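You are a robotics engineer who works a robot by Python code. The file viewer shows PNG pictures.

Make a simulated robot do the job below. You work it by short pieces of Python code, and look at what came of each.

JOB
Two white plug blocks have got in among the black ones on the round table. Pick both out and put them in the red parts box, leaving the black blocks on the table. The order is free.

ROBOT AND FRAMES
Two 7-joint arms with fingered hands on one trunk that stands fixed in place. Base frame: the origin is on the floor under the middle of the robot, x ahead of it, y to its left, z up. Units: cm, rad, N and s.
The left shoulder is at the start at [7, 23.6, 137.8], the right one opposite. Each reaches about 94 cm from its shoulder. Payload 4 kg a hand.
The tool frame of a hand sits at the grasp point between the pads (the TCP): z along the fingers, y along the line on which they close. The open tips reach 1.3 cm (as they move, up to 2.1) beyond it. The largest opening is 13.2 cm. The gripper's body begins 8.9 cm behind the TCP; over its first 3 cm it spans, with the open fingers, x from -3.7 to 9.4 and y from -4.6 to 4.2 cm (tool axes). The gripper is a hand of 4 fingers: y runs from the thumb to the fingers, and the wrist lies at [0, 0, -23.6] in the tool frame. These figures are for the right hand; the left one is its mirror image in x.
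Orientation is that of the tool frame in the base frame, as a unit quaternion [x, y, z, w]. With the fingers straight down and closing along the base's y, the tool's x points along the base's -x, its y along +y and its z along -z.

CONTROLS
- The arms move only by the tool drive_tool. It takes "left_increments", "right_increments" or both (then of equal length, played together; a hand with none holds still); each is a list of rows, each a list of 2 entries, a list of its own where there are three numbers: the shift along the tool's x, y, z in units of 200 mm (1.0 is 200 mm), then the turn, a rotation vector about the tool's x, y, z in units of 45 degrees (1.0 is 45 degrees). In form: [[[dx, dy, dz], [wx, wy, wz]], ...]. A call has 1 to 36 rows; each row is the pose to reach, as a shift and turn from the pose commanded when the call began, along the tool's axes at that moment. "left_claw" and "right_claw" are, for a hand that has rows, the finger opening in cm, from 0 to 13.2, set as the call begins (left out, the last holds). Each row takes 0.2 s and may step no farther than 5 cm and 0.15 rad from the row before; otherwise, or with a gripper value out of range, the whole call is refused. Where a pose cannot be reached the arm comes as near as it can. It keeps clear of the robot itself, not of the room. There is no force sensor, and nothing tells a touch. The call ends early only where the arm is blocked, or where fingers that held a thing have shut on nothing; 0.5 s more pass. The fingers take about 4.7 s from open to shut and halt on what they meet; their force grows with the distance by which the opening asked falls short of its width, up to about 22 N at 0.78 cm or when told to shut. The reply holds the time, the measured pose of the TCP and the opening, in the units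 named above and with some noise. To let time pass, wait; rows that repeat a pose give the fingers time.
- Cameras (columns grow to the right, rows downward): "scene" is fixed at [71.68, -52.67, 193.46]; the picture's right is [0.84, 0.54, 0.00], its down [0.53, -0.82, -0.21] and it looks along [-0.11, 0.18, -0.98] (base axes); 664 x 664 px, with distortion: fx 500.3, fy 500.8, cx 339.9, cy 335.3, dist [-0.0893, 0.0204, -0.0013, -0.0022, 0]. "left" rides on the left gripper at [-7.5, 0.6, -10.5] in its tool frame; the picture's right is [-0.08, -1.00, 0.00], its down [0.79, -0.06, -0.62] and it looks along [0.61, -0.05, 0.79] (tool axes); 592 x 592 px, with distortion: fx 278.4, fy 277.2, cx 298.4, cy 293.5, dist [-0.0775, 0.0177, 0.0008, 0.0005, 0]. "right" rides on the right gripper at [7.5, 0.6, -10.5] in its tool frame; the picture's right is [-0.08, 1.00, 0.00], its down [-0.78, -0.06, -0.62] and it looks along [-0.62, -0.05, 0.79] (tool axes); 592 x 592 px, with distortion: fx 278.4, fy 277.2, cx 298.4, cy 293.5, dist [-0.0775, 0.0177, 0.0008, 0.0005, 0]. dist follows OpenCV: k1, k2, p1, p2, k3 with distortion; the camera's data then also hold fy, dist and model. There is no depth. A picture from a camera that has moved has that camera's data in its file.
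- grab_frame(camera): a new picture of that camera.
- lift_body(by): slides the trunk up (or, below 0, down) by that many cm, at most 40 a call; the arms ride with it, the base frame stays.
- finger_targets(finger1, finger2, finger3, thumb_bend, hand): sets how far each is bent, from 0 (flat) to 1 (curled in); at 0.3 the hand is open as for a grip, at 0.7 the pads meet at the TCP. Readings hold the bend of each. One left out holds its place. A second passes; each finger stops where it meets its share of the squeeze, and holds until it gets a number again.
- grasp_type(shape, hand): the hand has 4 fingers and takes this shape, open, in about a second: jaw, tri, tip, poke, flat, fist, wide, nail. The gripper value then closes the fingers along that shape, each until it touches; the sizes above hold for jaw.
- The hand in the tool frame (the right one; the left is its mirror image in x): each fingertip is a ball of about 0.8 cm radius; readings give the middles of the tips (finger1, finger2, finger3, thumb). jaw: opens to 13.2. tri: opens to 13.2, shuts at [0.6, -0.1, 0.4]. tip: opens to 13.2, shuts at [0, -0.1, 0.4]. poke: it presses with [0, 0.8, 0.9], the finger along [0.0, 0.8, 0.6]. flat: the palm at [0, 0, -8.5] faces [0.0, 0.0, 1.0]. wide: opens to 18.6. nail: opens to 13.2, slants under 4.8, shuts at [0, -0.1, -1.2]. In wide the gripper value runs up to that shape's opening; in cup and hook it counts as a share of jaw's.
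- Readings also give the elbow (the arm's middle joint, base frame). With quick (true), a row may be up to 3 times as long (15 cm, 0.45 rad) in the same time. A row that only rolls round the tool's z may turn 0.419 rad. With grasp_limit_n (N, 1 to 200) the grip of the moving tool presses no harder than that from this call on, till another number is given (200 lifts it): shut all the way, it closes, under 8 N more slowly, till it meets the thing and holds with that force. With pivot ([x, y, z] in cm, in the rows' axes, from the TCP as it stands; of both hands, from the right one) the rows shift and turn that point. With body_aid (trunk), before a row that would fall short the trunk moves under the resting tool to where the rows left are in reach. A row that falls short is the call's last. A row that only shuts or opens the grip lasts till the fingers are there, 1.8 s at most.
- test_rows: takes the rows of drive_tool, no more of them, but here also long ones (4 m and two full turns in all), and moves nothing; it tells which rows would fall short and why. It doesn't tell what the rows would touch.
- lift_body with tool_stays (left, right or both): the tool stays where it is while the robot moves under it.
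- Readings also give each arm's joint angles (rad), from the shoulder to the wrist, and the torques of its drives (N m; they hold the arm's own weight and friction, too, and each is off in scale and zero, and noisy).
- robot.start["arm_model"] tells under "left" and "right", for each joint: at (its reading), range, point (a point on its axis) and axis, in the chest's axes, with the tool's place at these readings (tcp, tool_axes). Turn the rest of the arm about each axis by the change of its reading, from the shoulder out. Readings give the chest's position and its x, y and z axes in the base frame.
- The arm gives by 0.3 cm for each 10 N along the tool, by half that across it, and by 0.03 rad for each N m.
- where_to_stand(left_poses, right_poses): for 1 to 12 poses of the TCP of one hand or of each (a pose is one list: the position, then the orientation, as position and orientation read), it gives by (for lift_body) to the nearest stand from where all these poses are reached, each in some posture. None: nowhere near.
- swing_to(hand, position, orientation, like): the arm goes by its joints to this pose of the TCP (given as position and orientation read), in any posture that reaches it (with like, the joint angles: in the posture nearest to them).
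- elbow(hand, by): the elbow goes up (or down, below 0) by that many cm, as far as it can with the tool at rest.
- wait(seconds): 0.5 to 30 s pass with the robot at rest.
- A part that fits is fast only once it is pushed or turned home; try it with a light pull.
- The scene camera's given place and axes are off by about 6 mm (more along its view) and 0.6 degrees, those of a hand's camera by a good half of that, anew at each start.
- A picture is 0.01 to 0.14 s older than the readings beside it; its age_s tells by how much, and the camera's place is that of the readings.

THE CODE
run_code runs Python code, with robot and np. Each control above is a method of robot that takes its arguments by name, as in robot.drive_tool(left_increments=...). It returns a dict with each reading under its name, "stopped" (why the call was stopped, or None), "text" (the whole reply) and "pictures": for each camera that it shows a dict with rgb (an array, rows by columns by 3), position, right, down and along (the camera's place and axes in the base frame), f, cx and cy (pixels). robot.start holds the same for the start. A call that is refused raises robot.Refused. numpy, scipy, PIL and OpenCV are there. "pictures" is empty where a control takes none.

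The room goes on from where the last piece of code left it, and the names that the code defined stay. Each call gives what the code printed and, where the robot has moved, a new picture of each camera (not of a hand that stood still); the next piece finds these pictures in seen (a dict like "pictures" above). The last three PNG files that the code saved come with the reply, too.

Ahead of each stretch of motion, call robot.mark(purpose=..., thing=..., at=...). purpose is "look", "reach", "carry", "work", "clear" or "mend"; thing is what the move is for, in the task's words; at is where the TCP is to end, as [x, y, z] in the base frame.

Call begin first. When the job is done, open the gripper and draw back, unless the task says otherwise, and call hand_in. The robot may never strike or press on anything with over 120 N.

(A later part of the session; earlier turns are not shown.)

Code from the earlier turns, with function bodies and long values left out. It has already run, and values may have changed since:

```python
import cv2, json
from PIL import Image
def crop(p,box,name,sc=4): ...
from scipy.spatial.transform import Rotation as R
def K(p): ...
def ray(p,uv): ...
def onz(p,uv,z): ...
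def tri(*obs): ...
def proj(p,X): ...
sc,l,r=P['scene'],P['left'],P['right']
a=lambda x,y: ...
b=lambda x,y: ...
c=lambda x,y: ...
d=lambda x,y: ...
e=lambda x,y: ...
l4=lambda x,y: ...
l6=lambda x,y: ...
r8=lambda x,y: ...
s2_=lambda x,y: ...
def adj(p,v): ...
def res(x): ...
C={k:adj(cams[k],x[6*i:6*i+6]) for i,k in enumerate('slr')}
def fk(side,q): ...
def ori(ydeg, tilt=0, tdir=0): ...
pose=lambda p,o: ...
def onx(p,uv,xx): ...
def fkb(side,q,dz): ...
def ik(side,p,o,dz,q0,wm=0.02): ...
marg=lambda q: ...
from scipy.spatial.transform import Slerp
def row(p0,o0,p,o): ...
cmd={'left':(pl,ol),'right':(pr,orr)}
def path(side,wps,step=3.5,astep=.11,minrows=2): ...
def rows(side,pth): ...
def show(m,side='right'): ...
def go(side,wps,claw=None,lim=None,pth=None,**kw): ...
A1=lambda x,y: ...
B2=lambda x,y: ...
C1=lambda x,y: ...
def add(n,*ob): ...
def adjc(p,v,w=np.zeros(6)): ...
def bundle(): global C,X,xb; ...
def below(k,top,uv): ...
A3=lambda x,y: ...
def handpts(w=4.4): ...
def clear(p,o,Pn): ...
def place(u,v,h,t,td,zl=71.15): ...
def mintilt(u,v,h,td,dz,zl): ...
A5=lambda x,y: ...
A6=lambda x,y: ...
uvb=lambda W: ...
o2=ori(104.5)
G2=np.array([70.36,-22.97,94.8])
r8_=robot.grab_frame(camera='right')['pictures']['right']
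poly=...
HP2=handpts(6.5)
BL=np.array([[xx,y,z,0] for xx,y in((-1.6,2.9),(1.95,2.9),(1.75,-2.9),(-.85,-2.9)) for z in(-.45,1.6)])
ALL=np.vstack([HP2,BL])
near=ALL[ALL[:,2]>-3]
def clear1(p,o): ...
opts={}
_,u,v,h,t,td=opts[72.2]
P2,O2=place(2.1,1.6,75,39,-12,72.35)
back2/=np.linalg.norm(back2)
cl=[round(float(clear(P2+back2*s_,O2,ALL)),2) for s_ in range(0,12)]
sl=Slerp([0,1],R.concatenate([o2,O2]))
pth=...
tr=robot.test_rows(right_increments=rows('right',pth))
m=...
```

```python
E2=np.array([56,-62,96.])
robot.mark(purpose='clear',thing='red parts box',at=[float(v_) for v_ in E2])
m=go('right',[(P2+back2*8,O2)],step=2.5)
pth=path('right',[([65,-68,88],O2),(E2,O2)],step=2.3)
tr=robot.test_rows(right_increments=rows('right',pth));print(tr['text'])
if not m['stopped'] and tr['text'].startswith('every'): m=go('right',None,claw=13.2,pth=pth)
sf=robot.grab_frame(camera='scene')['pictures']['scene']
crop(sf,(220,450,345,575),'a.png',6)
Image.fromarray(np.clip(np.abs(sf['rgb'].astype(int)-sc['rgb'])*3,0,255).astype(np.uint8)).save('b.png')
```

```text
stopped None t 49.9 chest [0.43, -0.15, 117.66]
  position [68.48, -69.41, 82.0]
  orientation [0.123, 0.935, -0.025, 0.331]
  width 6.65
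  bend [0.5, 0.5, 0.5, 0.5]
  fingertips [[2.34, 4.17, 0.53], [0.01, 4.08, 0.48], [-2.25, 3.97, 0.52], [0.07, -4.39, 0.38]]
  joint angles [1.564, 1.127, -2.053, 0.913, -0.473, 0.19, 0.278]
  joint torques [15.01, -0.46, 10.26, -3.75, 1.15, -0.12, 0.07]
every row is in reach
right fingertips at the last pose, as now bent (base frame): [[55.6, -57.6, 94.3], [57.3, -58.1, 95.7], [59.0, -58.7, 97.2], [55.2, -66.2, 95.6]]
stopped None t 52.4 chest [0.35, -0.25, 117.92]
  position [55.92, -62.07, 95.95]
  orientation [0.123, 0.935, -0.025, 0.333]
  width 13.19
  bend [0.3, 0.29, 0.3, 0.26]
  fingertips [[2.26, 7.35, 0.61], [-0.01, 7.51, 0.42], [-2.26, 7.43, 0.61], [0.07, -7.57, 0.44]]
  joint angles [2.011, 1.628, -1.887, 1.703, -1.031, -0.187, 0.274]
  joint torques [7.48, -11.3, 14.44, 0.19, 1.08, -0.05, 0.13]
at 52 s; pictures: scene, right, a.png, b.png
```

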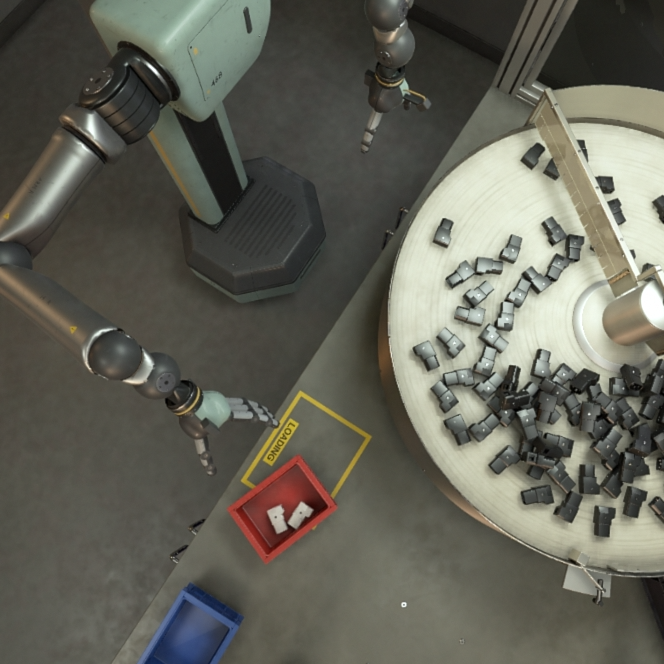

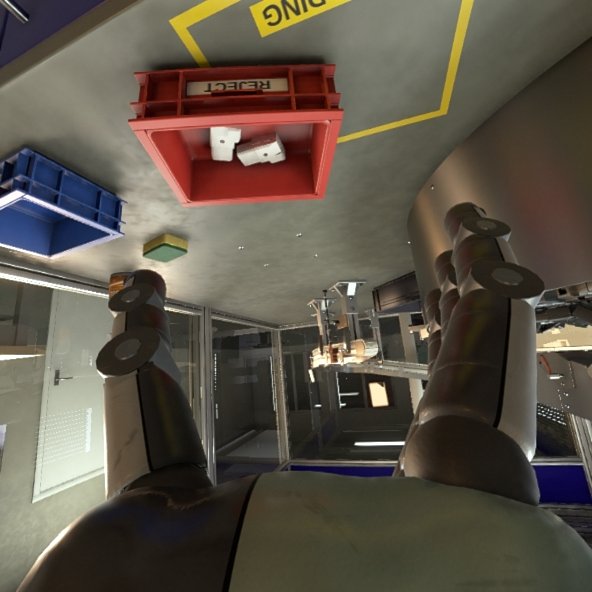

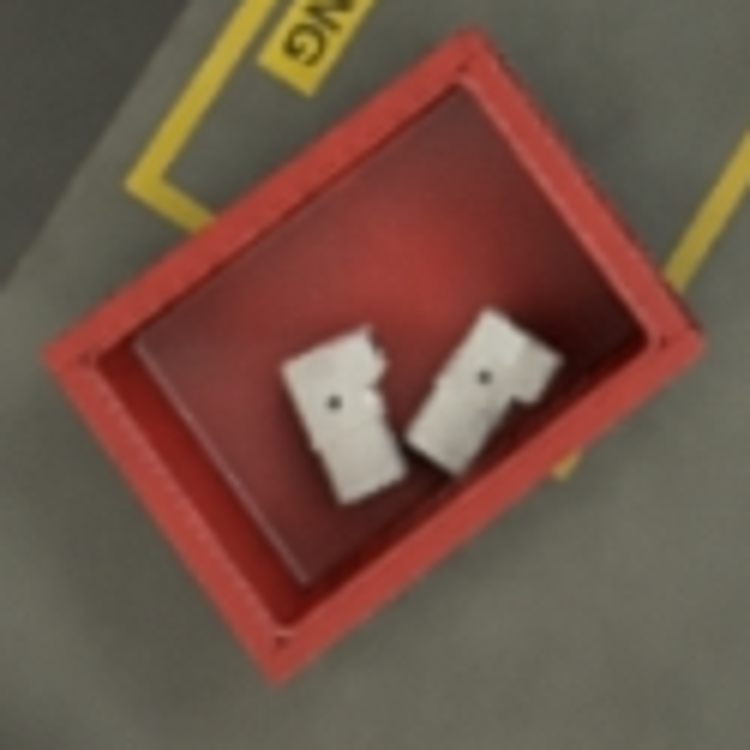

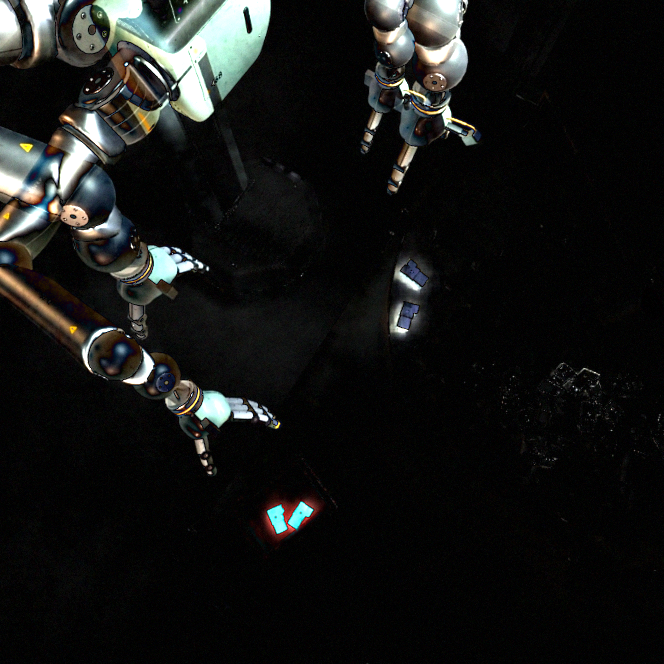

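Request:
hand_in()

```text
Handed in.
```

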